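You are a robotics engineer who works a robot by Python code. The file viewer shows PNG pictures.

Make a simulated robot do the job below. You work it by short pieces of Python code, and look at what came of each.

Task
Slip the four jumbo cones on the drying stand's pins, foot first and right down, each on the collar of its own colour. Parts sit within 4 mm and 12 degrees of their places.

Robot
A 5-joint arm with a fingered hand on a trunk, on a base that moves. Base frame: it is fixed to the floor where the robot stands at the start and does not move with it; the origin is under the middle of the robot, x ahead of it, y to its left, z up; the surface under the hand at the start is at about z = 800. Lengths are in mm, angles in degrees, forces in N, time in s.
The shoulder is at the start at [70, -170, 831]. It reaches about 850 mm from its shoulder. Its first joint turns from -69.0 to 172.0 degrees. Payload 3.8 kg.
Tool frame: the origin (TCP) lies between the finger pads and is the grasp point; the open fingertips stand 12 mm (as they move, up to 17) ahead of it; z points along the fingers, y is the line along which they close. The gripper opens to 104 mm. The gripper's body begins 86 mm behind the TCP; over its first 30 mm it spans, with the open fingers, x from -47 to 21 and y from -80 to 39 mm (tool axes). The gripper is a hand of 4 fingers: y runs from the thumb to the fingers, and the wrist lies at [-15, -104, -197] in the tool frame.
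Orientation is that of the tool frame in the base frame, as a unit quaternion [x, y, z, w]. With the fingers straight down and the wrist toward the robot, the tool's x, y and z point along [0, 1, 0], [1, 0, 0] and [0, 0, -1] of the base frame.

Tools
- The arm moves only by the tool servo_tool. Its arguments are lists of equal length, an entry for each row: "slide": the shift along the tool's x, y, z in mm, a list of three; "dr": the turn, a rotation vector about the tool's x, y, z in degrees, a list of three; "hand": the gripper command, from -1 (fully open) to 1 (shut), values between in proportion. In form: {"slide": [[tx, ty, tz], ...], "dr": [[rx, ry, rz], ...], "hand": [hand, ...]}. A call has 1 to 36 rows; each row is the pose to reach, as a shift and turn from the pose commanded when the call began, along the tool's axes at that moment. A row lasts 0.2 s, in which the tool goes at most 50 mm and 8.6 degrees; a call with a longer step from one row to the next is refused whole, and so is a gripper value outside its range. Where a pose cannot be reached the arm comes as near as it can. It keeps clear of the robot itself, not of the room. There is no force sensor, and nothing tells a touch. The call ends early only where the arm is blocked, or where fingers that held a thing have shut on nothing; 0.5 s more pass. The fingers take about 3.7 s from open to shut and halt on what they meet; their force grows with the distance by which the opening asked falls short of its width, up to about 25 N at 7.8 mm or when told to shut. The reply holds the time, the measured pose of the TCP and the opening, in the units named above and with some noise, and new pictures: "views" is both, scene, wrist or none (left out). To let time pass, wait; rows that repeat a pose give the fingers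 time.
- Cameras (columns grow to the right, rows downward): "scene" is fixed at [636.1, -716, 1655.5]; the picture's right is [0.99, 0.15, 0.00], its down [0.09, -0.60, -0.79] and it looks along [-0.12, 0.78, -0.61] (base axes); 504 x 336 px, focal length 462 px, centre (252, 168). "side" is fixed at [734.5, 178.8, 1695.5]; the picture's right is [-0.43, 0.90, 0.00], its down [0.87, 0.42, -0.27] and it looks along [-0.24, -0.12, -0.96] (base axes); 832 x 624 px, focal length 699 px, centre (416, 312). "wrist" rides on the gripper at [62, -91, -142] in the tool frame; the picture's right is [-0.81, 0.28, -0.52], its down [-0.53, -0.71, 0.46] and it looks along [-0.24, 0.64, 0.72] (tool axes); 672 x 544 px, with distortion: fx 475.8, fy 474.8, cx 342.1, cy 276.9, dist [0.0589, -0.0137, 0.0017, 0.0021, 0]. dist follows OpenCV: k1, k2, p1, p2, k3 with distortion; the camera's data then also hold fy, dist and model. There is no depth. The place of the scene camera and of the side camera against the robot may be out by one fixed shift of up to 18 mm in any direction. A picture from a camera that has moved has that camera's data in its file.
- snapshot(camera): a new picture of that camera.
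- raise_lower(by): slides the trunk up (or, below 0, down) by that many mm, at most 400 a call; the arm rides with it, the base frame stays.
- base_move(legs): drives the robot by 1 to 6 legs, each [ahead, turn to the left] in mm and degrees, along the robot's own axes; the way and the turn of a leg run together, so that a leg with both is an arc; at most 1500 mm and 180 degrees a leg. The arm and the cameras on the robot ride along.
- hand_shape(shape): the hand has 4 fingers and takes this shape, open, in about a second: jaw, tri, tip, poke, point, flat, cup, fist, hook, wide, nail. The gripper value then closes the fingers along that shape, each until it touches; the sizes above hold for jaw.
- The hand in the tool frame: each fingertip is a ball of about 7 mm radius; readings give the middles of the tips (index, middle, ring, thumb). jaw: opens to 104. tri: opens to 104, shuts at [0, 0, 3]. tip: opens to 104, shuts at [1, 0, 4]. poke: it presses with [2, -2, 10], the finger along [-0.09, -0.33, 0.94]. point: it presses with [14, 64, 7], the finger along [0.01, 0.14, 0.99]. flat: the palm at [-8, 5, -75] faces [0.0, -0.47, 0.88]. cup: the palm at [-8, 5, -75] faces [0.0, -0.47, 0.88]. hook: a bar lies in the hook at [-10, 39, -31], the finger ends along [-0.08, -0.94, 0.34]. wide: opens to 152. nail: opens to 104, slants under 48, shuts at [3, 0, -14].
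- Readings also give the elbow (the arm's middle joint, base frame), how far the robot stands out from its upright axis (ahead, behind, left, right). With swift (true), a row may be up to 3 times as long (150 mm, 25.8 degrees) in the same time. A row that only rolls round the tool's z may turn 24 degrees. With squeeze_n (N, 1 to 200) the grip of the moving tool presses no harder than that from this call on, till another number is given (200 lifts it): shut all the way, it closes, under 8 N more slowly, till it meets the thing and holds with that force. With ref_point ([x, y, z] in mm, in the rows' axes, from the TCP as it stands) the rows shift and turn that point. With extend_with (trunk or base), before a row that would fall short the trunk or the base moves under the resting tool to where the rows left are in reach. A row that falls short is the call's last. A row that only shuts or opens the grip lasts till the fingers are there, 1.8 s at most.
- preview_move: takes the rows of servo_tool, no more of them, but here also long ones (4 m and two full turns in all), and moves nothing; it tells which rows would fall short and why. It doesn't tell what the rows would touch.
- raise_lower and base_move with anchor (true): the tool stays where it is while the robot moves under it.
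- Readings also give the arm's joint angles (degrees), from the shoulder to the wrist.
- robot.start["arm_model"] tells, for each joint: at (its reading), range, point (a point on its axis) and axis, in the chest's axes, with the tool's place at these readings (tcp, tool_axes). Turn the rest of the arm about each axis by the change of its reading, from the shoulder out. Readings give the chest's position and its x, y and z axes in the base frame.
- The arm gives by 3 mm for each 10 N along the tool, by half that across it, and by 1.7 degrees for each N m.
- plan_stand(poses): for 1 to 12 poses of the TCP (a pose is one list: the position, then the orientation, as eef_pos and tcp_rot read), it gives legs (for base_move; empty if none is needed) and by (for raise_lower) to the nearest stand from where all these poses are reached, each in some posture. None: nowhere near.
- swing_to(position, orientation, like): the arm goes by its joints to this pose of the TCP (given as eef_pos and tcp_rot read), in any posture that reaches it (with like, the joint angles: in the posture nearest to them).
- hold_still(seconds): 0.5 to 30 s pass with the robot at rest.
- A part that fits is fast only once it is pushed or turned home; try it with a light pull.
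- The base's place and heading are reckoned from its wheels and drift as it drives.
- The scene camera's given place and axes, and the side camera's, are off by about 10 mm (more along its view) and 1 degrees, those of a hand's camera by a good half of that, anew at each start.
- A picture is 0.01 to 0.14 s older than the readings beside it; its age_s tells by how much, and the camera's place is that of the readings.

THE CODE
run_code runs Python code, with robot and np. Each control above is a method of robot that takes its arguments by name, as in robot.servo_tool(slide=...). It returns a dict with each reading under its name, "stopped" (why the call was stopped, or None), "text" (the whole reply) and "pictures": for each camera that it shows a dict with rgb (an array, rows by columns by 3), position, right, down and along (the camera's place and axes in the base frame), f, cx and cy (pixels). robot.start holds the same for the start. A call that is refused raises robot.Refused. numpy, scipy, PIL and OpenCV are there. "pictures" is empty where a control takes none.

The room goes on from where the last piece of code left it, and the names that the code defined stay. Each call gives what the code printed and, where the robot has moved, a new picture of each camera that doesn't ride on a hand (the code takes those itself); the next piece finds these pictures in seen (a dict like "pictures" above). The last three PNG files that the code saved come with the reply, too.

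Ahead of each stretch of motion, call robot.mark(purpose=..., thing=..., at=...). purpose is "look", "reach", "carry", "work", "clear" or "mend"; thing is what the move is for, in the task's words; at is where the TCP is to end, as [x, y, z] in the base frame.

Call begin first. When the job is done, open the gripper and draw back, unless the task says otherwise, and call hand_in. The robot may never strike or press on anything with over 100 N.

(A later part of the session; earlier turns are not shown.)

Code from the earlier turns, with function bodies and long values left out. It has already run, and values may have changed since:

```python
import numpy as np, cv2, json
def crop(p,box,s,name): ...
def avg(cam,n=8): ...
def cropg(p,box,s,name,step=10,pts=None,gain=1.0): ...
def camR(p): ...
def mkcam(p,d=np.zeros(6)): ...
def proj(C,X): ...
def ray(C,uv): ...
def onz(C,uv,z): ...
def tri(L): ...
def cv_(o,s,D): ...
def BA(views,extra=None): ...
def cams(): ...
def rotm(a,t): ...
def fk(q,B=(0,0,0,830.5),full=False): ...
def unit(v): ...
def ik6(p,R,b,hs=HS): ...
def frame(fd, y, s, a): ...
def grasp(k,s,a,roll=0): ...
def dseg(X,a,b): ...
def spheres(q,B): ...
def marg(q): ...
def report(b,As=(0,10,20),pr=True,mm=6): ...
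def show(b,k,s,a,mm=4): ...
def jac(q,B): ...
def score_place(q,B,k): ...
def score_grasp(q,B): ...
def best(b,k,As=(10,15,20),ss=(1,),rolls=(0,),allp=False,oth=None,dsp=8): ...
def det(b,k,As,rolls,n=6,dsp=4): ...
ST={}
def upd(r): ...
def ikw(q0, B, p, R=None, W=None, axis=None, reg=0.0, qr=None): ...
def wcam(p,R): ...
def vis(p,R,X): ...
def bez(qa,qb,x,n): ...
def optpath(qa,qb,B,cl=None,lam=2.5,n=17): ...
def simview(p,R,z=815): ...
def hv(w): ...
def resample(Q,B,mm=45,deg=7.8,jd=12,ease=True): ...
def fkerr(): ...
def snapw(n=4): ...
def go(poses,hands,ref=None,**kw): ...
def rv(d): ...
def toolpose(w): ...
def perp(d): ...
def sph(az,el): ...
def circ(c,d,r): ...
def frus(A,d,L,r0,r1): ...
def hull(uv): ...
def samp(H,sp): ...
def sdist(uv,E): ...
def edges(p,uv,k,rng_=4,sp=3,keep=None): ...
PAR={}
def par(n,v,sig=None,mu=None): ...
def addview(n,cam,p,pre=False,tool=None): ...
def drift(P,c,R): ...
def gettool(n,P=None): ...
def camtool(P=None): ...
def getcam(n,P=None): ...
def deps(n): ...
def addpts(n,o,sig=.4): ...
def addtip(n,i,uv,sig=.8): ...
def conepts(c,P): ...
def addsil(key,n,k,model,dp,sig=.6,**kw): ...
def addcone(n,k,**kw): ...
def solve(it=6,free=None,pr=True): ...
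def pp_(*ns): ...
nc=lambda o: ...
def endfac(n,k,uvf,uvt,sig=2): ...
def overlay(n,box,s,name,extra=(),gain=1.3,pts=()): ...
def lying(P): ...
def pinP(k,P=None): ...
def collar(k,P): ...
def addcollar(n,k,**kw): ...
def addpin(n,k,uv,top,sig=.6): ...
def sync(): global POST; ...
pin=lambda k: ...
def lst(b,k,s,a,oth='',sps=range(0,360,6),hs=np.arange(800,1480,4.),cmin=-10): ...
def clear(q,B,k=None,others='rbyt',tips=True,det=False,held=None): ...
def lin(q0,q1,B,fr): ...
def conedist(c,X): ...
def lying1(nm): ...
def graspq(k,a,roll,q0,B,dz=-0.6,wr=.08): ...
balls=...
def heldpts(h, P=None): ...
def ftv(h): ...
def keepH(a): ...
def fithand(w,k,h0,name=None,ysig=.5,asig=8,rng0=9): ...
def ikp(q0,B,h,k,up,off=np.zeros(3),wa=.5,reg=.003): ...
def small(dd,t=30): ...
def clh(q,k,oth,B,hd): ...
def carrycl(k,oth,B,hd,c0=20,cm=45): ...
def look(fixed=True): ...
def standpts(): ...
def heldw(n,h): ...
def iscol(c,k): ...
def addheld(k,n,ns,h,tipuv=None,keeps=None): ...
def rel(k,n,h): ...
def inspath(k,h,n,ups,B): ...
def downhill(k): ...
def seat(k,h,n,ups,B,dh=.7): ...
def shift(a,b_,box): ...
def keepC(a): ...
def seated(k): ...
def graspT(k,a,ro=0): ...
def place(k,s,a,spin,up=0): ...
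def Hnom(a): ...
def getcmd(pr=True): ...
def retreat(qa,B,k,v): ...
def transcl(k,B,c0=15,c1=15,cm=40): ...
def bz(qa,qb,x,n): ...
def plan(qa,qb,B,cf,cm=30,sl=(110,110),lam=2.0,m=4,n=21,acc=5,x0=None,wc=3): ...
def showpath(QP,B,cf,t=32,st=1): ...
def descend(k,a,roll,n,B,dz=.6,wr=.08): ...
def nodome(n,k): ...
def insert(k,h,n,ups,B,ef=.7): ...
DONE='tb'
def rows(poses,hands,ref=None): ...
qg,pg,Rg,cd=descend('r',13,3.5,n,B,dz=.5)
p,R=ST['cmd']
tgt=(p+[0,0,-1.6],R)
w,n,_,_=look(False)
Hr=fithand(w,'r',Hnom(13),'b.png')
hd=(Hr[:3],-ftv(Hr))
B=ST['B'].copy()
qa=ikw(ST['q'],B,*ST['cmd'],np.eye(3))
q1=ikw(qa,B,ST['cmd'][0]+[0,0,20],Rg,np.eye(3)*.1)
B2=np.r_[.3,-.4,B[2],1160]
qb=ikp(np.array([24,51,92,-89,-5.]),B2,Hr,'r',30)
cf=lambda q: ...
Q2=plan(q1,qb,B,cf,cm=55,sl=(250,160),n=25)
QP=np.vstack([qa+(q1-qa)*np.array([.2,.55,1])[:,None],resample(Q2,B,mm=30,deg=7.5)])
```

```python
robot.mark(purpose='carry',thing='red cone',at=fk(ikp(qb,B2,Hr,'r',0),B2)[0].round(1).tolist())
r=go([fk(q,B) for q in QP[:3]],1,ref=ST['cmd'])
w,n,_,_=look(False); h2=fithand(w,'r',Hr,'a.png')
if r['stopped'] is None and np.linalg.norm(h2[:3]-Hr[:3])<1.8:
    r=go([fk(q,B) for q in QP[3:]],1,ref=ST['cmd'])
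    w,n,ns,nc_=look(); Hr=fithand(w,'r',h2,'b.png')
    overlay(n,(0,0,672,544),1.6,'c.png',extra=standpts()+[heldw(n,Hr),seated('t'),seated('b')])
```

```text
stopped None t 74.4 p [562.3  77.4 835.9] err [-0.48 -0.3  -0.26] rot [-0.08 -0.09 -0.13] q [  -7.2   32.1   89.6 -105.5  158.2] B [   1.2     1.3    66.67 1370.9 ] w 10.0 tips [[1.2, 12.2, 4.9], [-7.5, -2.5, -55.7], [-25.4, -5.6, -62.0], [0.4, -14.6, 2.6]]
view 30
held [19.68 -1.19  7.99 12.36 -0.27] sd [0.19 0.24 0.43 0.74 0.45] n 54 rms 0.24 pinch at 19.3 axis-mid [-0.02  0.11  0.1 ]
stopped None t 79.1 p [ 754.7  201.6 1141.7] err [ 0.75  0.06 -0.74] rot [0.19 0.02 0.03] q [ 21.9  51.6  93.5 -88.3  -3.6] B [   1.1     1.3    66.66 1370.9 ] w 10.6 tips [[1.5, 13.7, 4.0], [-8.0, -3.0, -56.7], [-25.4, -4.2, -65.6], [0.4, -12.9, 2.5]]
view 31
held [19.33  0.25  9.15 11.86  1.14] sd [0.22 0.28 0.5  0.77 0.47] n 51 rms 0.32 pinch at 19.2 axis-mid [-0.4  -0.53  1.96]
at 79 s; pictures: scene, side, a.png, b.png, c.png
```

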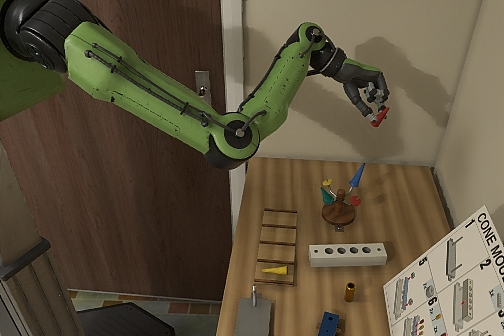

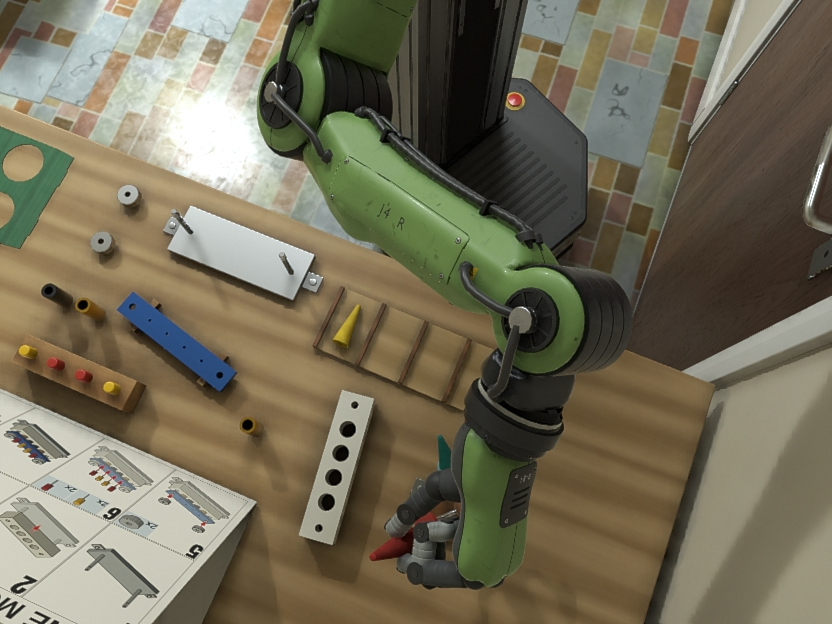

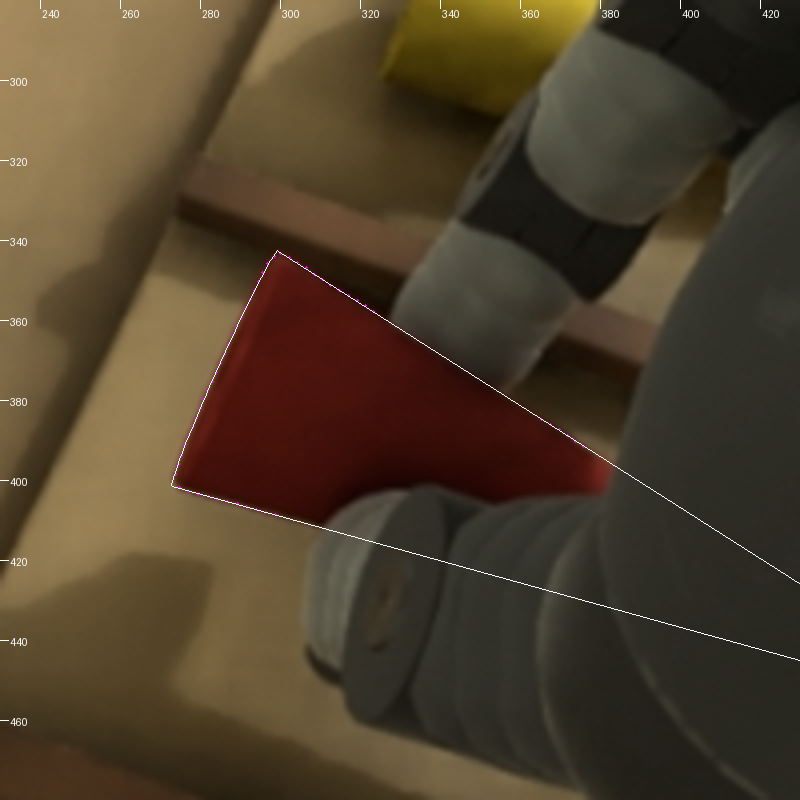

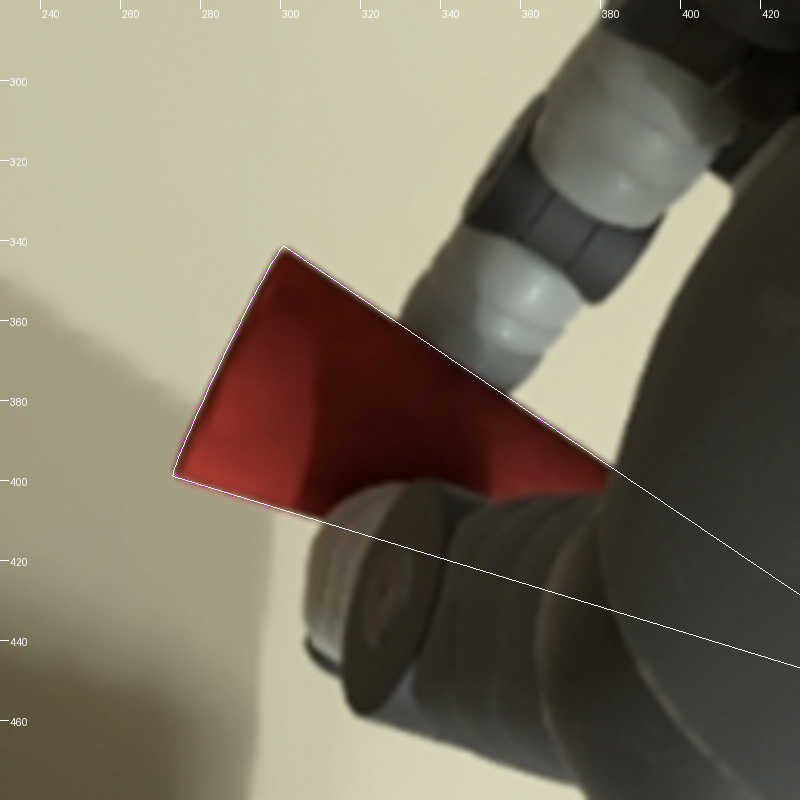

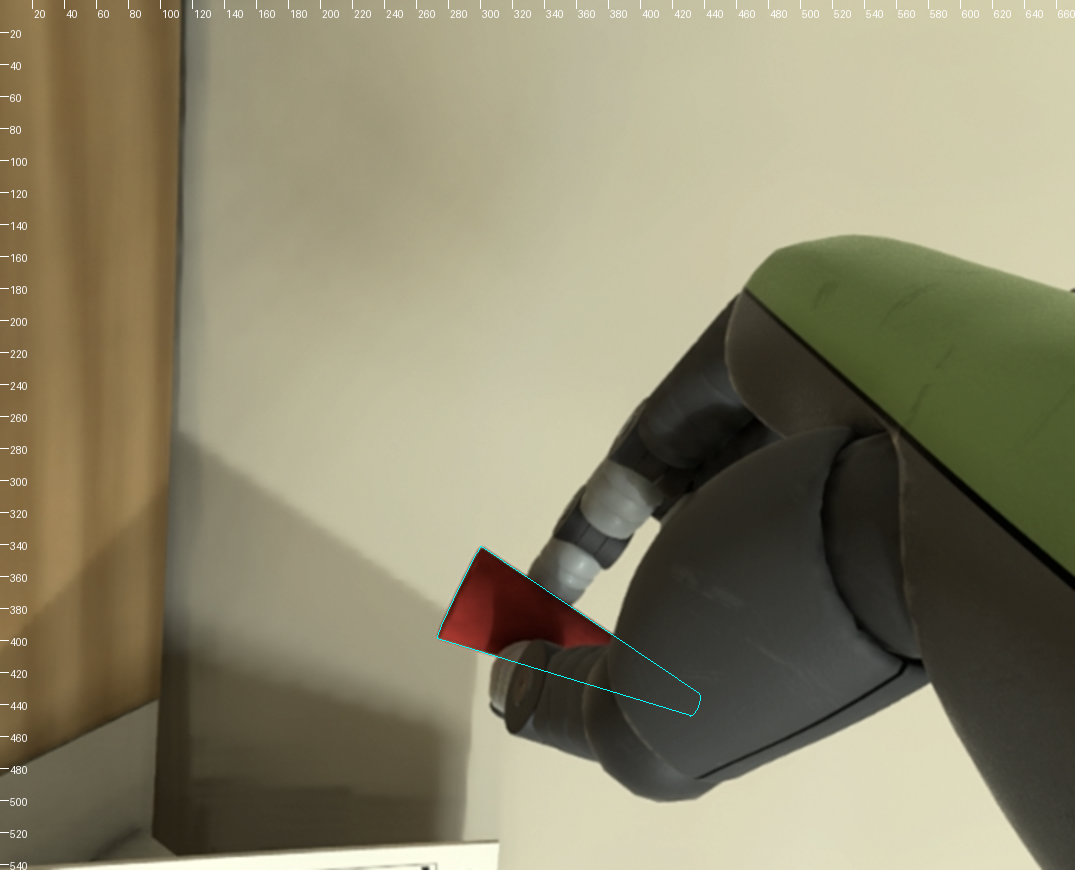

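```python
Cs=getcam('si'); RODS=[onz(Cs,(1048/3.6,170+370/3.6),812),onz(Cs,(688/3.6,170+225/3.6),812)]; print(RODS)
qe=ikp(qb,B2,Hr,'r',0); X,rr=spheres(qe,B2); rc=[(dseg(X,a,a+[0,0,72])-5-rr).min() for a in RODS]; print('elbow',fk(qe,B2,True)[2][2],rc)
if min(rc)>15:
    r=robot.raise_lower(by=float(round(1160-ST['B'][3]))); upd(r); print(r['stopped'],ST['p'],ST['B']); B=ST['B'].copy()
    w,n,ns,nc_=look(); Hr=fithand(w,'r',Hr); rel('r',n,Hr); getcmd()
    overlay(n,(0,120,460,544),2.5,'a.png',extra=standpts()+[heldw(n,Hr)]); overlay(ns,(375,460,505,580),7,'b.png',extra=standpts()+[heldw(n,Hr)]); overlay(nc_,(300,150,385,220),12,'c.png',extra=standpts()+[heldw(n,Hr)]);
```

```text
[array([527.41, -86.82, 812.  ]), array([ 536.56, -237.51,  812.  ])]
elbow [461.61 -18.06 963.53] [np.float64(57.02789037700842), np.float64(178.15386413992016)]
None [752.4 201.2 929.7] [   0.6     0.6    66.66 1159.8 ]
view 32
held [19.06 -1.24  9.06 12.04 -2.76] sd [0.21 0.27 0.49 0.75 0.45] n 53 rms 0.36 pinch at 19.6 axis-mid [-0.3   0.51  1.54]
up 28.56 across -1.82 depth -1.15 | ang across 2.2 depth 0.8
cmd [753.56 201.65 930.6 ] vs tracked [  -0.39    0.11 -211.84] [-0.02 -0.03 -0.06] meas-cmd [-1.16 -0.45 -0.9 ] [-0.13  0.03  0.17] off manifold [-0.04 -0.04 -0.05]
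at 82 s; pictures: scene, side, a.png, b.png, c.png
```

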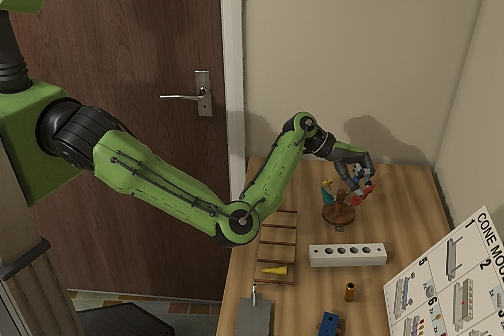

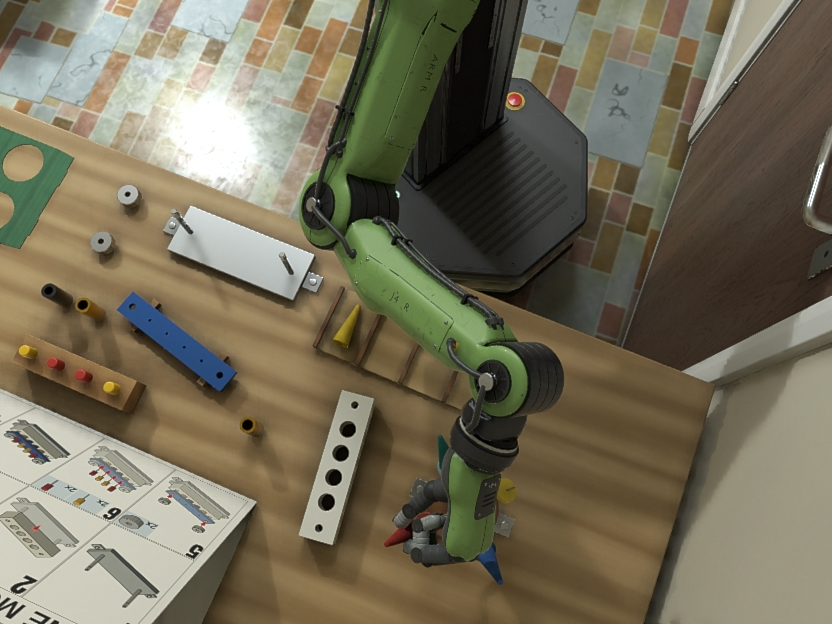

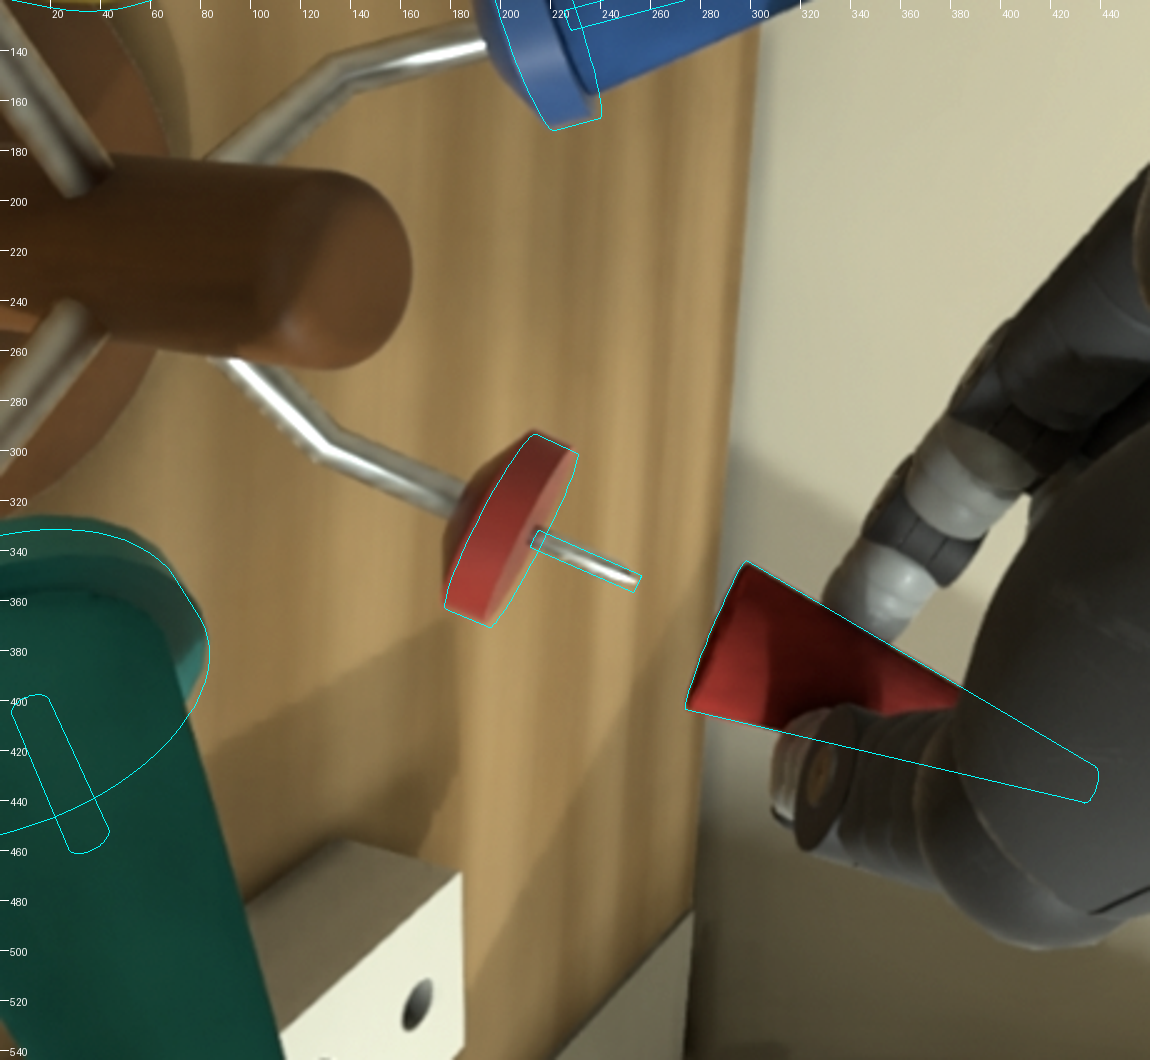

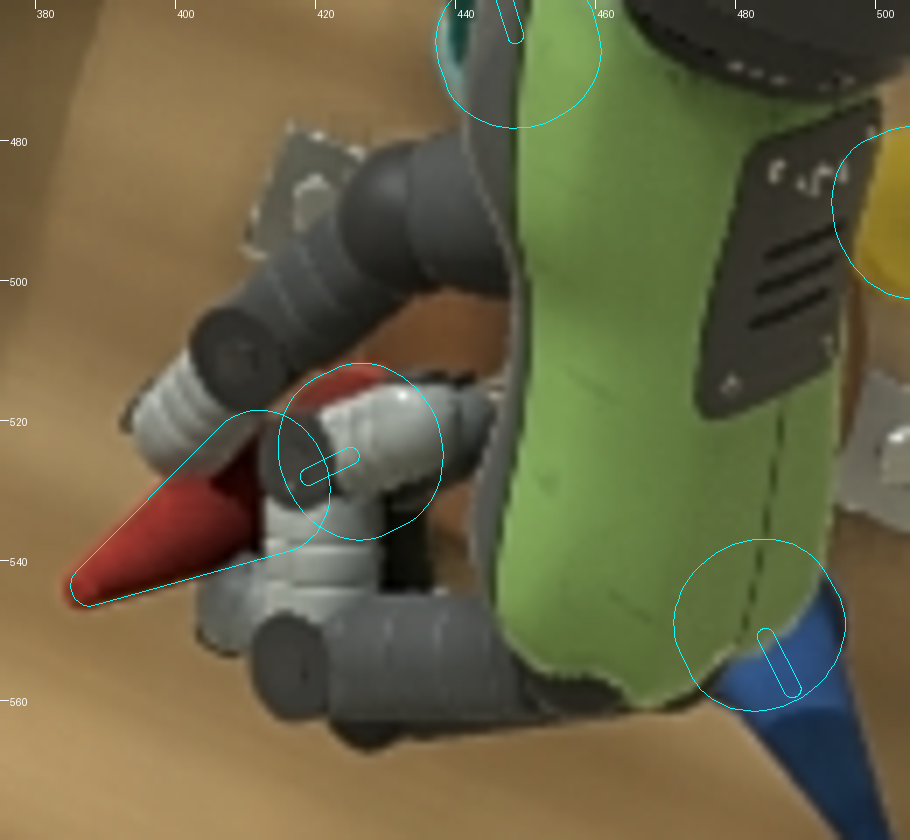

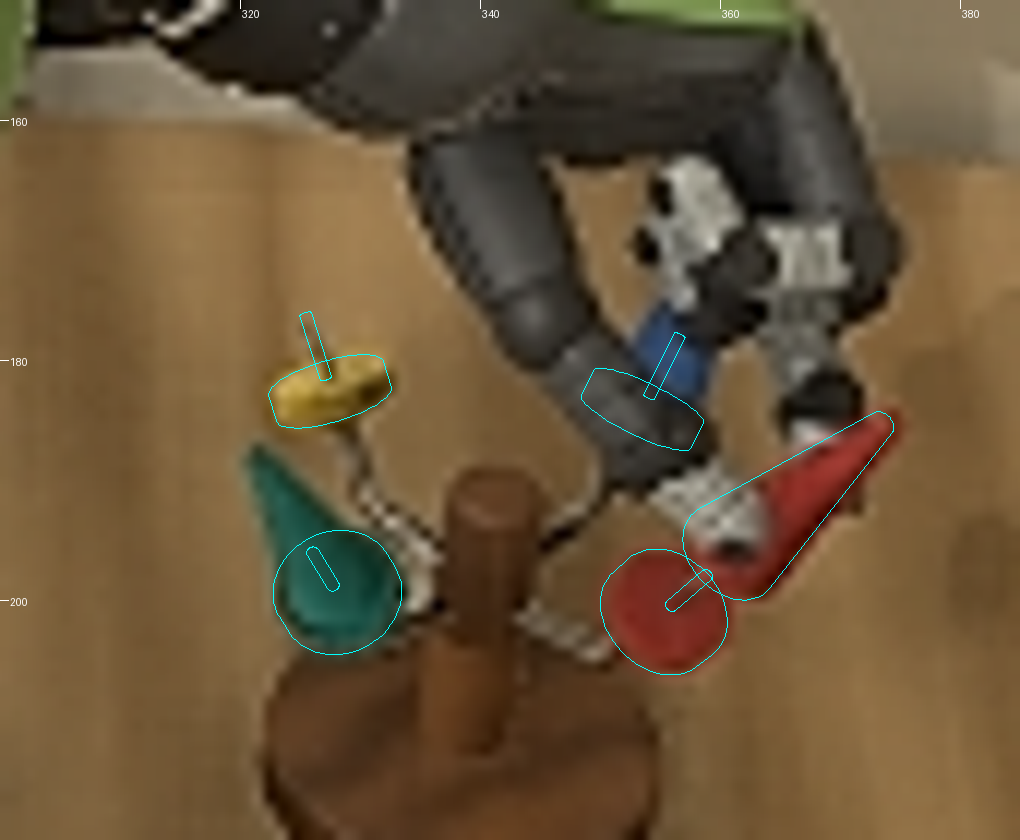

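```python
addpin(n,'r',(638/2.5,120+582/2.5),1); addpts(n,{'fs':(417.5/2.5,120+1005/2.5)})
for it in range(2):
    kr=nodome(n,'r'); kb=nodome(n,'b')
    print(addcollar(n,'r',sp=2.5,rng_=3,keep=lambda a:kr(a) and (a[1]<300 or (a[1]>361 and a[0]<194))),addcollar(n,'y',sp=6,rng_=4,keep=nodome(n,'y')),addcollar(n,'b',sp=4,rng_=3,keep=lambda a:kb(a) and a[1]>166),
      addheld('r',n,ns,Hr,None,keeps=lambda a:a[0]<397 or (a[0]<403 and a[1]>538)))
    solve(3,pr=it)
pp_('wrist','stand','dpr','n'+n,'H'+n); Hr=PAR['H'+n].copy(); sync(); rel('r',n,Hr); print(gettool(n)[0]-ST['cmd'][0])
Hm=Hr+np.array([0,.35,0,0,1.])
PI=insert('r',Hm,n,[26,23,20,17.5,15,12,8,4.5,1.7,0],B)
pv=robot.preview_move(**rows(PI,1,ST['cmd']))['text']; print(pv)
overlay(n,(0,0,460,544),2,'a.png',extra=standpts()[:4]);
```

```text
14 25 5 [46, 19]
15 28 6 [44, 20]
step 0.1 worst [(('pin', 'b', 1, 'w24'), np.float64(2.4)), (('pt', 'wnm', 'sc'), np.float64(1.9)), (('sil', 'Ct', 'si'), np.float64(1.8)), (('sil', 'Cr', 'w24'), np.float64(1.6)), (('tip', 1, 'w4'), np.float64(1.6)), (('pin', 'y', 1, 'sc'), np.float64(1.4)), (('pin', 'y', 1, 'si'), np.float64(1.4))]
wrist [ 1.47 -3.91  9.38  0.88 -0.11  0.02] +- [0.27 0.27 0.28 0.06 0.07 0.06]
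stand [701.22 248.36 885.34  50.16 -41.45  29.78] +- [0.27 0.29 0.29 0.18 0.18 0.55]
dpr [-0.05  0.16 -0.1  -0.51 -0.5 ] +- [0.22 0.22 0.17 0.68 0.62]
nw32 [ 0.25 -0.29  0.22 -0.01 -0.03  0.07] +- [0.32 0.28 0.27 0.09 0.09 0.07]
Hw32 [18.92 -1.01  9.46 11.91 -2.84] +- [0.17 0.3  0.53 0.58 0.32]
up 28.96 across -2.17 depth -0.28 | ang across 2.2 depth 1.1
[-0.43 -0.4   0.03]
dq [ 1.33 -0.66 -1.02 -1.28 -1.98] end q [ 14.2   52.54  97.57 -81.4    2.47] [0. 0.] {'cb': 23, 'coneb': 23, 'ct': 25, 'conet': 19}
every row is in reach
fingertips at the last pose, as now bent (base frame): [[754.0, 220.0, 902.0], [714.0, 231.0, 948.0], [715.0, 224.0, 964.0], [736.0, 199.0, 904.0]]
at 82 s; pictures: scene, side, a.png
```

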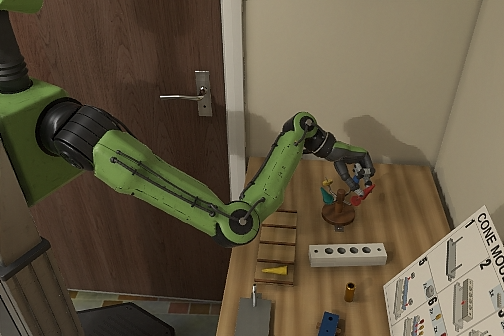

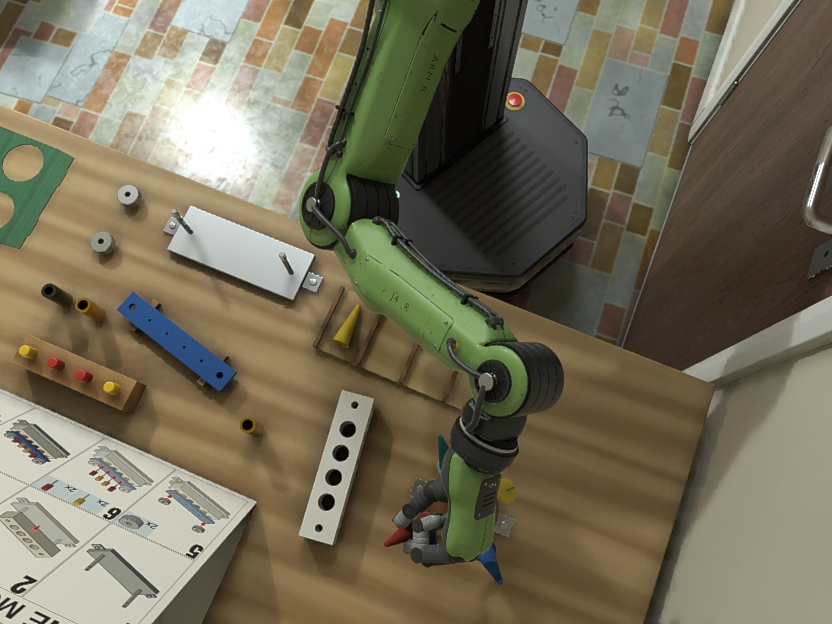

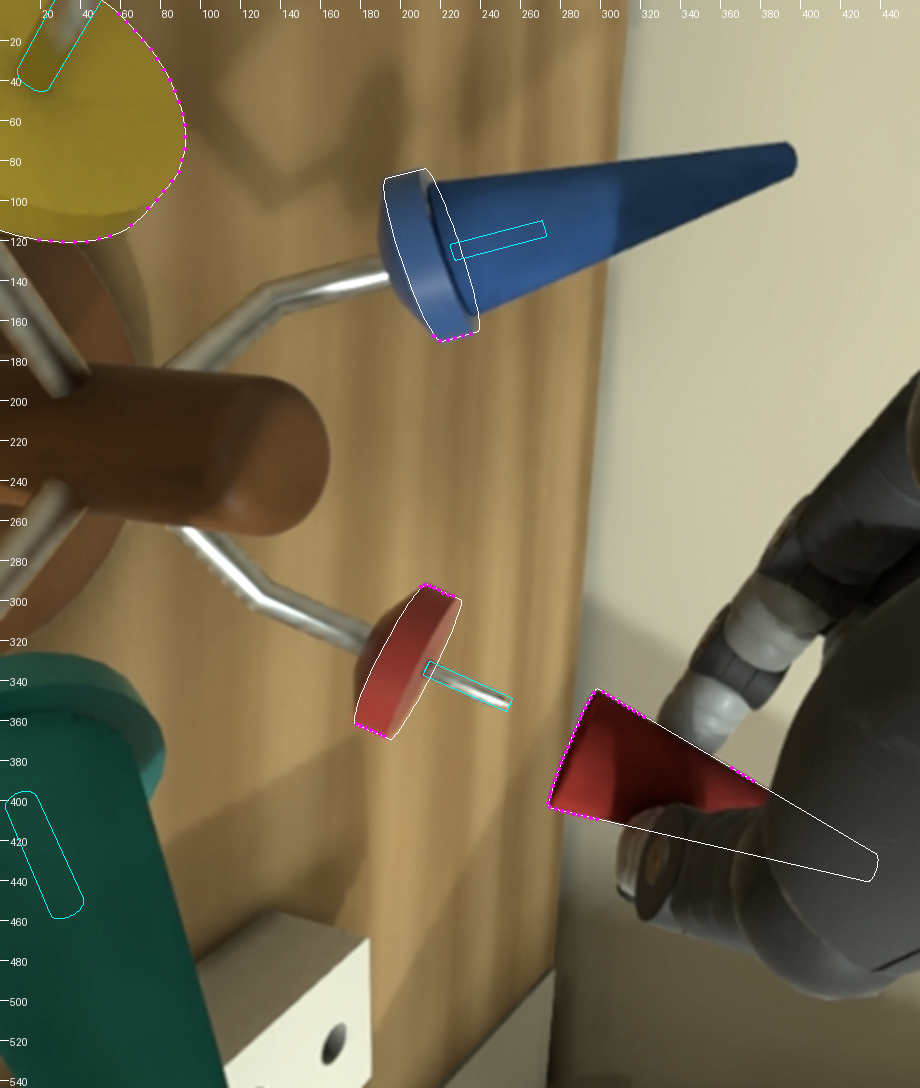

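```python
r=go(PI,1,ref=ST['cmd'])
w,n,ns,nc_=look(); rel('r',n,Hr)
overlay(n,(160,280,420,500),4,'a.png',extra=[heldw(n,Hr)],gain=1.5); overlay(ns,(375,460,505,580),7,'b.png',extra=[seated('r')]);
```

```text
stopped None t 84.5 p [742.9 211.1 906.3] err [-0.27 -0.54  0.81] rot [-0.04  0.17 -0.06] q [ 14.6  52.3  97.4 -81.6   2.2] B [   0.7     0.6    66.66 1159.8 ] w 9.0 tips [[1.0, 12.5, 4.3], [-8.7, -2.8, -54.0], [-25.7, -6.1, -61.0], [0.8, -13.5, 2.7]]
view 33
up 0.44 across -0.49 depth 0.17 | ang across 0.9 depth 0.6
at 84 s; pictures: scene, side, a.png, b.png
```

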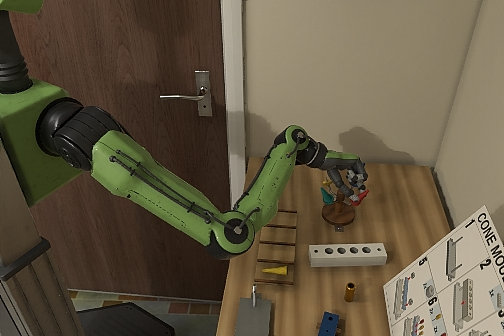

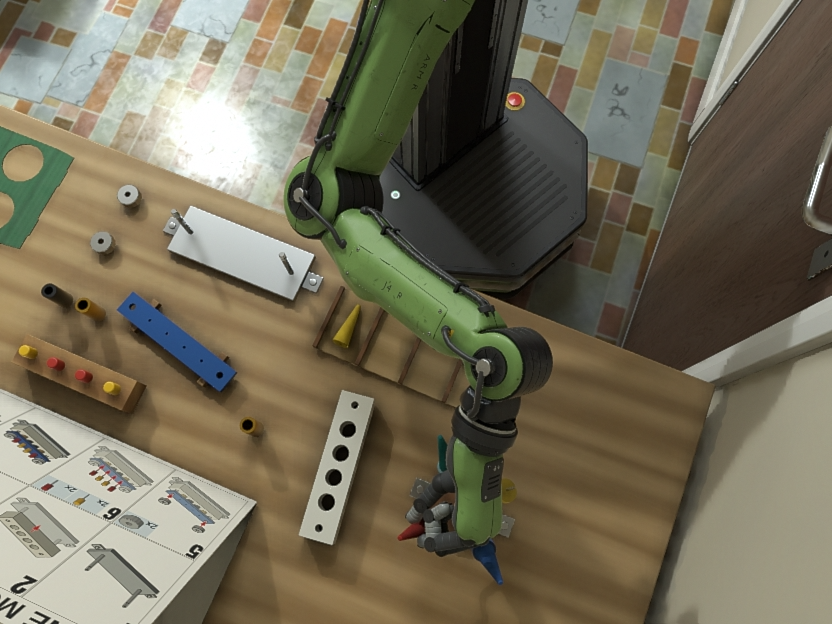

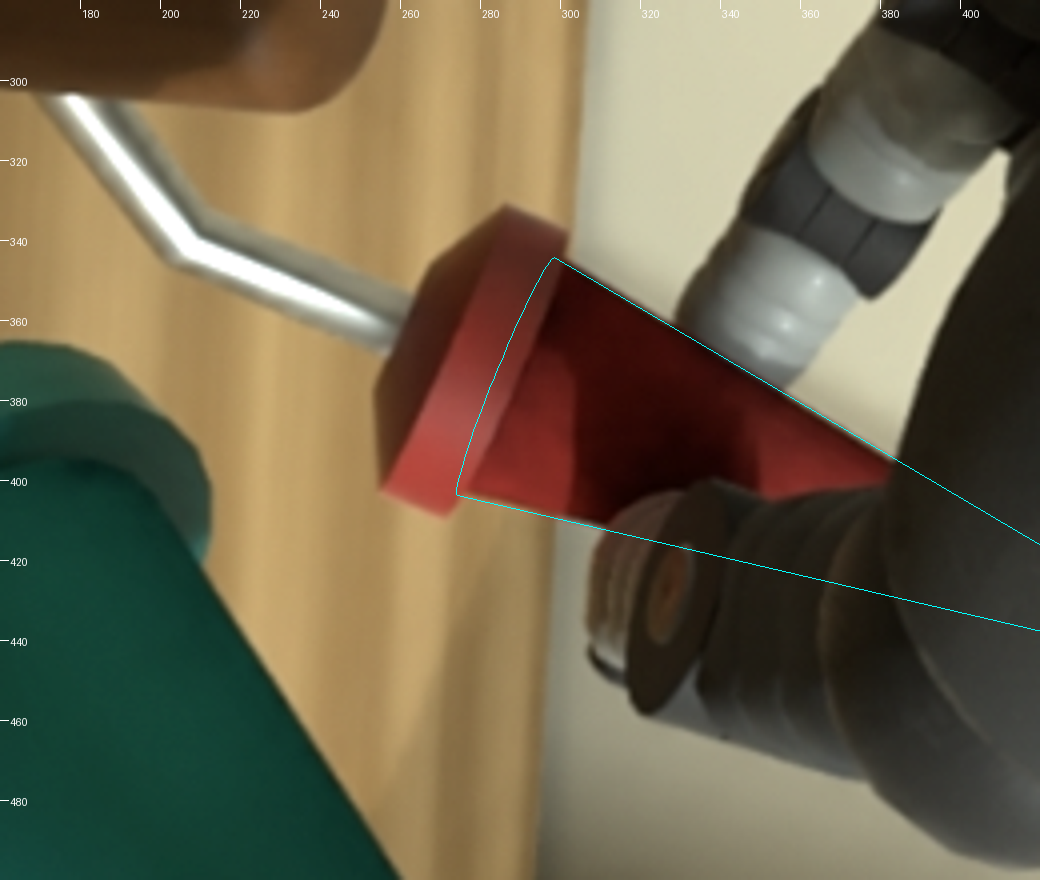

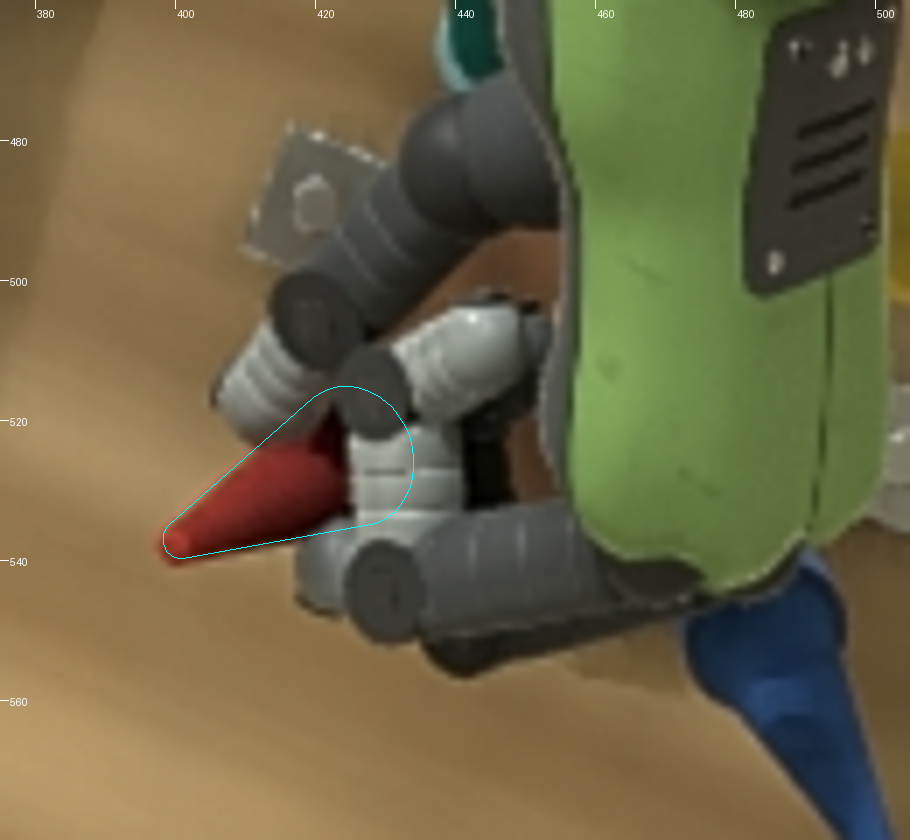

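```python
robot.mark(purpose='clear',thing='red cone',at=(ST['p']+[0,0,245]).round(1).tolist())
r=go([ST['cmd']],hv(30),ref=ST['cmd']); DONE='tbr'
w,n,ns,nc_=look(); overlay(n,(160,280,420,500),4,'a.png',extra=[seated('r')],gain=1.5)
B=ST['B'].copy(); qa=ikw(ST['q'],B,*gettool(n),np.eye(3)); print(ST['R'][:,1])
for dz in range(0,90,10): print(dz,small(clear(qa,B+[0,0,0,dz],None,others=DONE,det=True),30))
By=np.r_[0.3,0,B[2],1405]
qg,pg,Rg=graspq('y',15,1.5,np.array([-12,32,82,-93,161.]),By,dz=.3)
for a in(12,15,18):
    q=np.array([-2,29,62,10,-81.])
    for up in(0,28):
        q=ikp(q,By,Hnom(a),'y',up); print('   ',a,up,q.round(0),np.round(ikp.err,2),small(clear(q,By,'y',others=DONE,det=True),45))
```

```text
stopped None t 86.2 p [742.7 211.2 905.8] err [-0.47 -0.44  0.31] rot [ 0.04  0.26 -0.17] q [ 14.6  52.3  97.4 -81.6   2.2] B [   0.7     0.6    66.67 1159.8 ] w 28.2 tips [[0.2, 23.1, 4.8], [-8.8, -3.1, -47.5], [-24.5, -6.7, -56.5], [0.1, -23.3, 2.8]]
view 34
[0.66 0.75 0.04]
0 {'cr': 3, 'coner': 4, 'cb': 23, 'coneb': 23, 'ct': 25, 'conet': 19}
10 {'cr': 10, 'coner': 5, 'coneb': 28, 'conet': 26}
20 {'cr': 18, 'coner': 8}
30 {'cr': 27, 'coner': 13}
40 {'coner': 17}
50 {'coner': 21}
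60 {'coner': 27}
70 {}
80 {}
grasp q [-13.04  32.39  81.47 -93.4  161.53] p [565.17  17.02 817.83] foot in tool [18.55  0.    8.87] ft [ 0.97 -0.    0.26] a 14.9 y up -1.6 clear 9.042069689812934
    12 0 [ -3.  30.  63.  11. -81.] [0. 0.] {'post': 36, 'ct': 31, 'conet': 31}
    12 28 [ -6.  32.  72.   4. -80.] [0. 0.] {}
    15 0 [ -3.  30.  66.   6. -79.] [0. 0.] {'post': 36, 'ct': 33, 'conet': 32}
    15 28 [ -6.  32.  75.  -0. -77.] [0. 0.] {}
    18 0 [ -4.  31.  68.   2. -77.] [0. 0.] {'post': 36, 'ct': 34, 'conet': 34}
    18 28 [ -6.  32.  77.  -5. -75.] [0. 0.] {}
at 86 s; pictures: scene, side, a.png
```

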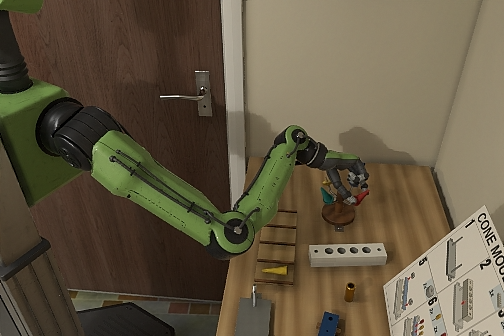

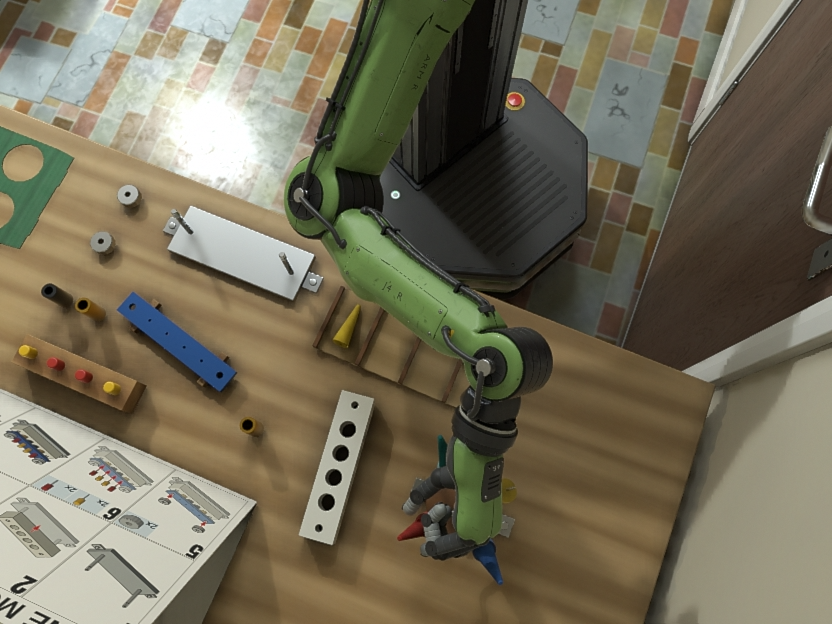

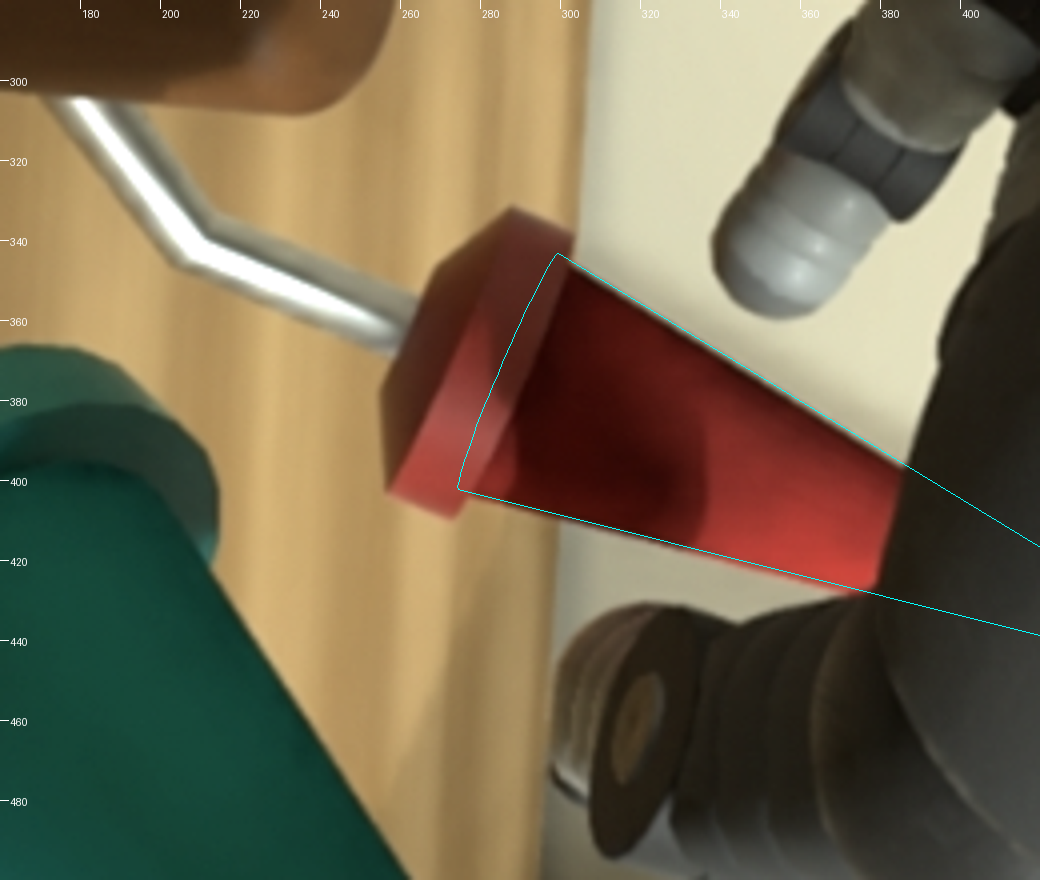

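```python
qb=ikw(qg,By,pg+[-6,0,22],Rg,np.eye(3)*.1); cf=lambda q:clear(q,By,None,others=DONE,det=True)
Q2=plan(qa,qb,By,cf,cm=55,sl=(200,250),n=25); QP=resample(Q2,By,mm=36,deg=7.8)
for q in QP[::2]: print(q.round(0),fk(q,By)[0].round(0),small(cf(q),56))
r=robot.raise_lower(by=float(round(1405-ST['B'][3]))); upd(r); print(r['stopped'],ST['p'],ST['B']); getcmd(); B=ST['B'].copy()
PS=[fk(q,B) for q in QP]; hs=[hv(30)]*6+[hv(23)]*(len(QP)-6)
pv=robot.preview_move(**rows(PS,hs,ST['cmd']))['text']; print(pv)
if pv.startswith('every row') and min(min(v for k_,v in cf(q).items() if k_.startswith('cone')) for q in QP)>35:
    robot.mark(purpose='reach',thing='yellow cone',at=pg.round(1).tolist())
    r=go(PS,hs,ref=ST['cmd'])
    w,n,ns,nc_=look()
    for rg in(5,2): print(addcone(n,'y',sp=5,rng_=rg,keep=lambda a:a[0]<296 or (a[0]<360 and a[1]<408))); solve(3,pr=False)
    sync(); pp_('Ly','n'+n,'ztray'); print(gettool(n)[0]-ST['cmd'][0])
    overlay(n,(160,220,460,520),3.2,'a.png',extra=balls(n));
```

```text
[ 13.  52.  98. -83.   7.] [ 738.  206. 1142.] {}
[ 10.  52.  98. -87.  23.] [ 721.  187. 1109.] {}
[  6.  52.  98. -91.  40.] [ 704.  168. 1077.] {}
[  3.  51.  98. -95.  57.] [ 686.  149. 1044.] {}
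[ -1.  49.  98. -98.  74.] [ 668.  129. 1013.] {}
[  -4.   47.   97. -101.   91.] [649. 109. 981.] {}
[  -7.   45.   96. -102.  108.] [630.  88. 949.] {}
[ -10.   42.   94. -103.  125.] [610.  67. 917.] {}
[ -13.   38.   92. -102.  142.] [588.  45. 884.] {'lyy': 49}
[-15.  34.  89. -99. 158.] [565.  23. 849.] {'table': 36, 'tray': 24, 'rod': 45, 'lyy': 16}
None [ 742.6  211.9 1150.2] [  -0.1    -0.6    66.66 1404.7 ]
cmd [ 743.37  211.7  1150.77] vs tracked [  0.2    0.06 245.28] [0.02 0.07 0.06] meas-cmd [-0.77  0.2  -0.57] [ 0.02  0.18 -0.23] off manifold [0.   0.01 0.01]
every row is in reach
fingertips at the last pose, as now bent (base frame): [[562.0, -6.0, 835.0], [532.0, 19.0, 879.0], [513.0, 20.0, 882.0], [558.0, 40.0, 837.0]]
stopped None t 93.9 p [557.9  15.8 839.1] err [-0.87 -0.57 -0.43] rot [0.24 0.04 0.06] q [-15.4  33.5  87.9 -98.2 162.6] B [  -0.5    -0.8    66.66 1404.8 ] w 23.0 tips [[0.5, 19.1, 4.0], [-8.6, -4.5, -46.9], [-24.5, -6.7, -56.5], [-0.2, -18.7, 3.3]]
view 35
29
30
Ly [ 585.56   18.28  816.46 -177.06   -6.85] +- [0.22 0.23 0.32 0.15 0.31]
nw35 [ 0.28 -0.33 -0.01 -0.01 -0.01 -0.  ] +- [0.28 0.32 0.44 0.1  0.1  0.1 ]
ztray [805.51] +- [0.32]
[-0.47 -0.37  0.15]
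at 94 s; pictures: scene, side, a.png
```

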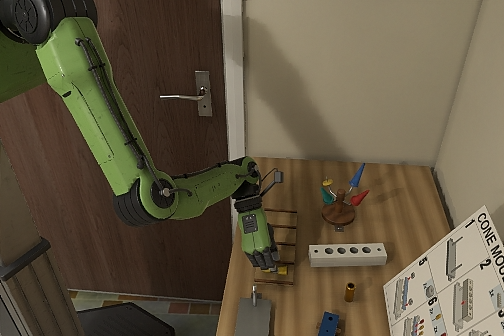

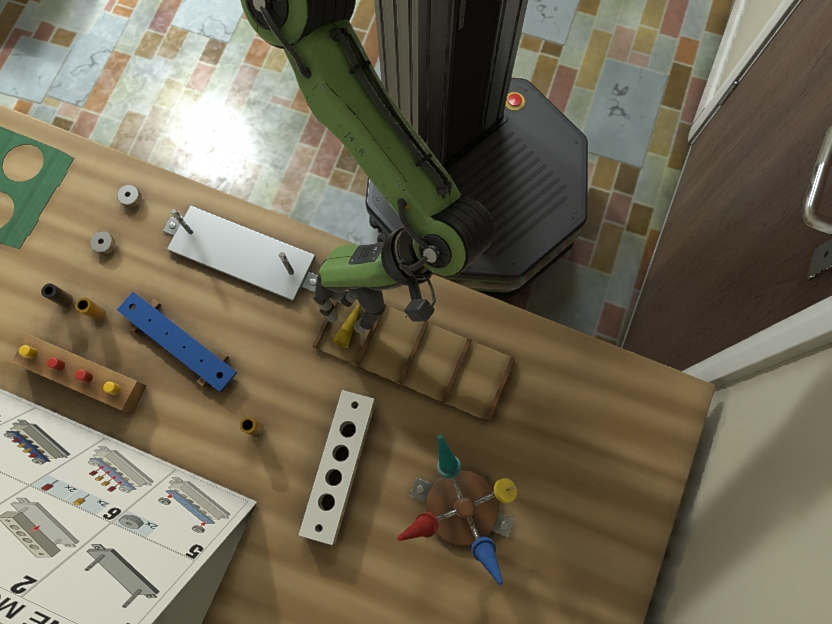

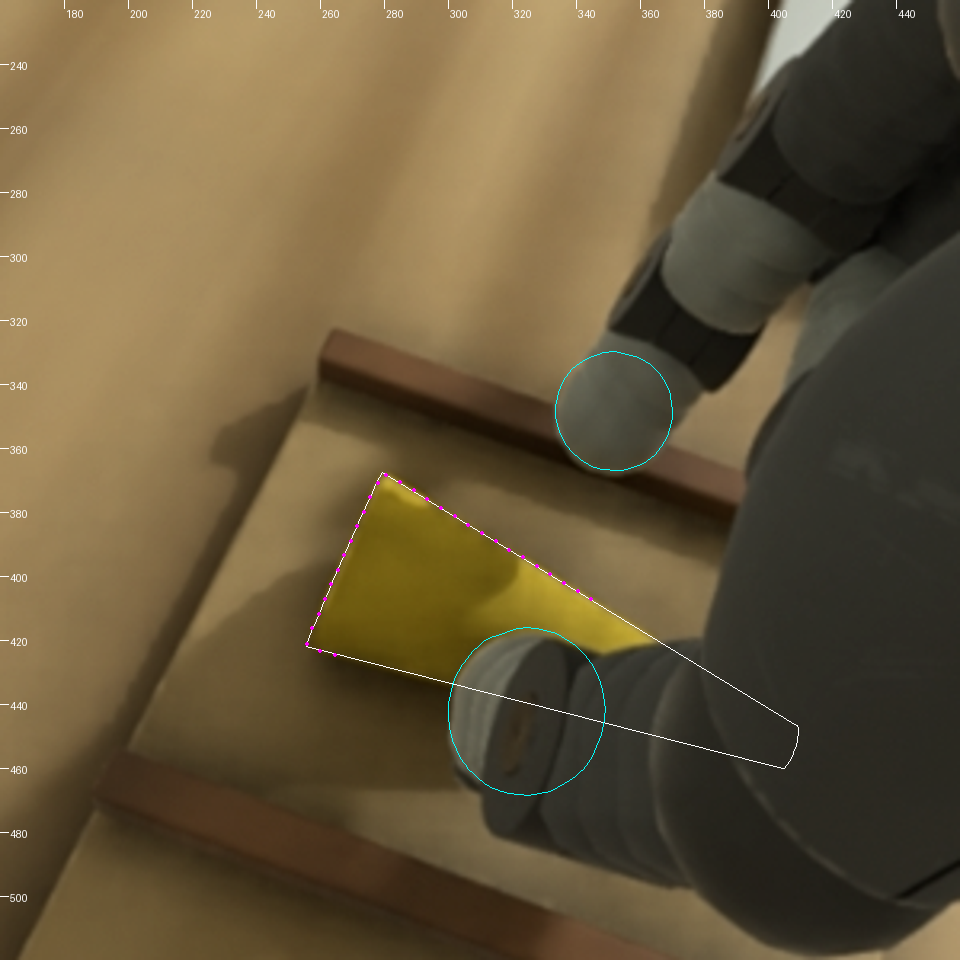

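```python
qg,pg,Rg,cd=descend('y',15,1.5,n,B,dz=.7)
if abs(cd[0][2]+cd[1][2])<=15:
    r=go([ST['cmd']],1,ref=ST['cmd'],squeeze_n=6)
    w,n,_,_=look(False); Hy=fithand(w,'y',Hnom(15),'b.png')
```

```text
grasp q [-12.93  32.41  81.51 -93.58 161.44] p [565.07  17.13 818.22] foot in tool [18.4   0.01  9.25] ft [ 0.97 -0.    0.26] a 14.9 y up -1.6 clear 9.451963412515738
stopped None t 95.2 p [564.9  16.9 819.1] err [-0.41 -0.42  0.96] rot [0.   0.06 0.11] q [-13.2  32.4  81.9 -93.6 161.5] B [  -0.5    -0.7    66.66 1404.8 ] w 23.0 tips [[1.0, 18.3, 4.0], [-8.6, -4.5, -46.9], [-24.5, -6.7, -56.5], [-0.2, -18.7, 3.3]]
view 36
at [-0.29 -0.68  0.46] [(np.float64(18.4), np.float64(10.6), 2), (np.float64(19.8), np.float64(9.9), 6)]
stopped None t 96.5 p [565.5  18.5 818.6] err [0.19 1.18 0.46] rot [0.14 0.07 0.02] q [-13.   32.4  81.6 -93.5 161.4] B [  -0.6    -0.7    66.67 1404.7 ] w 12.6 tips [[1.6, 12.5, 3.3], [-9.0, -3.3, -52.3], [-25.7, -7.2, -59.6], [-0.2, -14.8, 4.2]]
view 37
held [19.41 -1.09  9.58 15.06 -0.27] sd [0.24 0.45 0.72 0.89 0.54] n 43 rms 0.38 pinch at 19.6 axis-mid [-0.2   0.15  0.74]
at 96 s; pictures: scene, side, a.png, b.png
```

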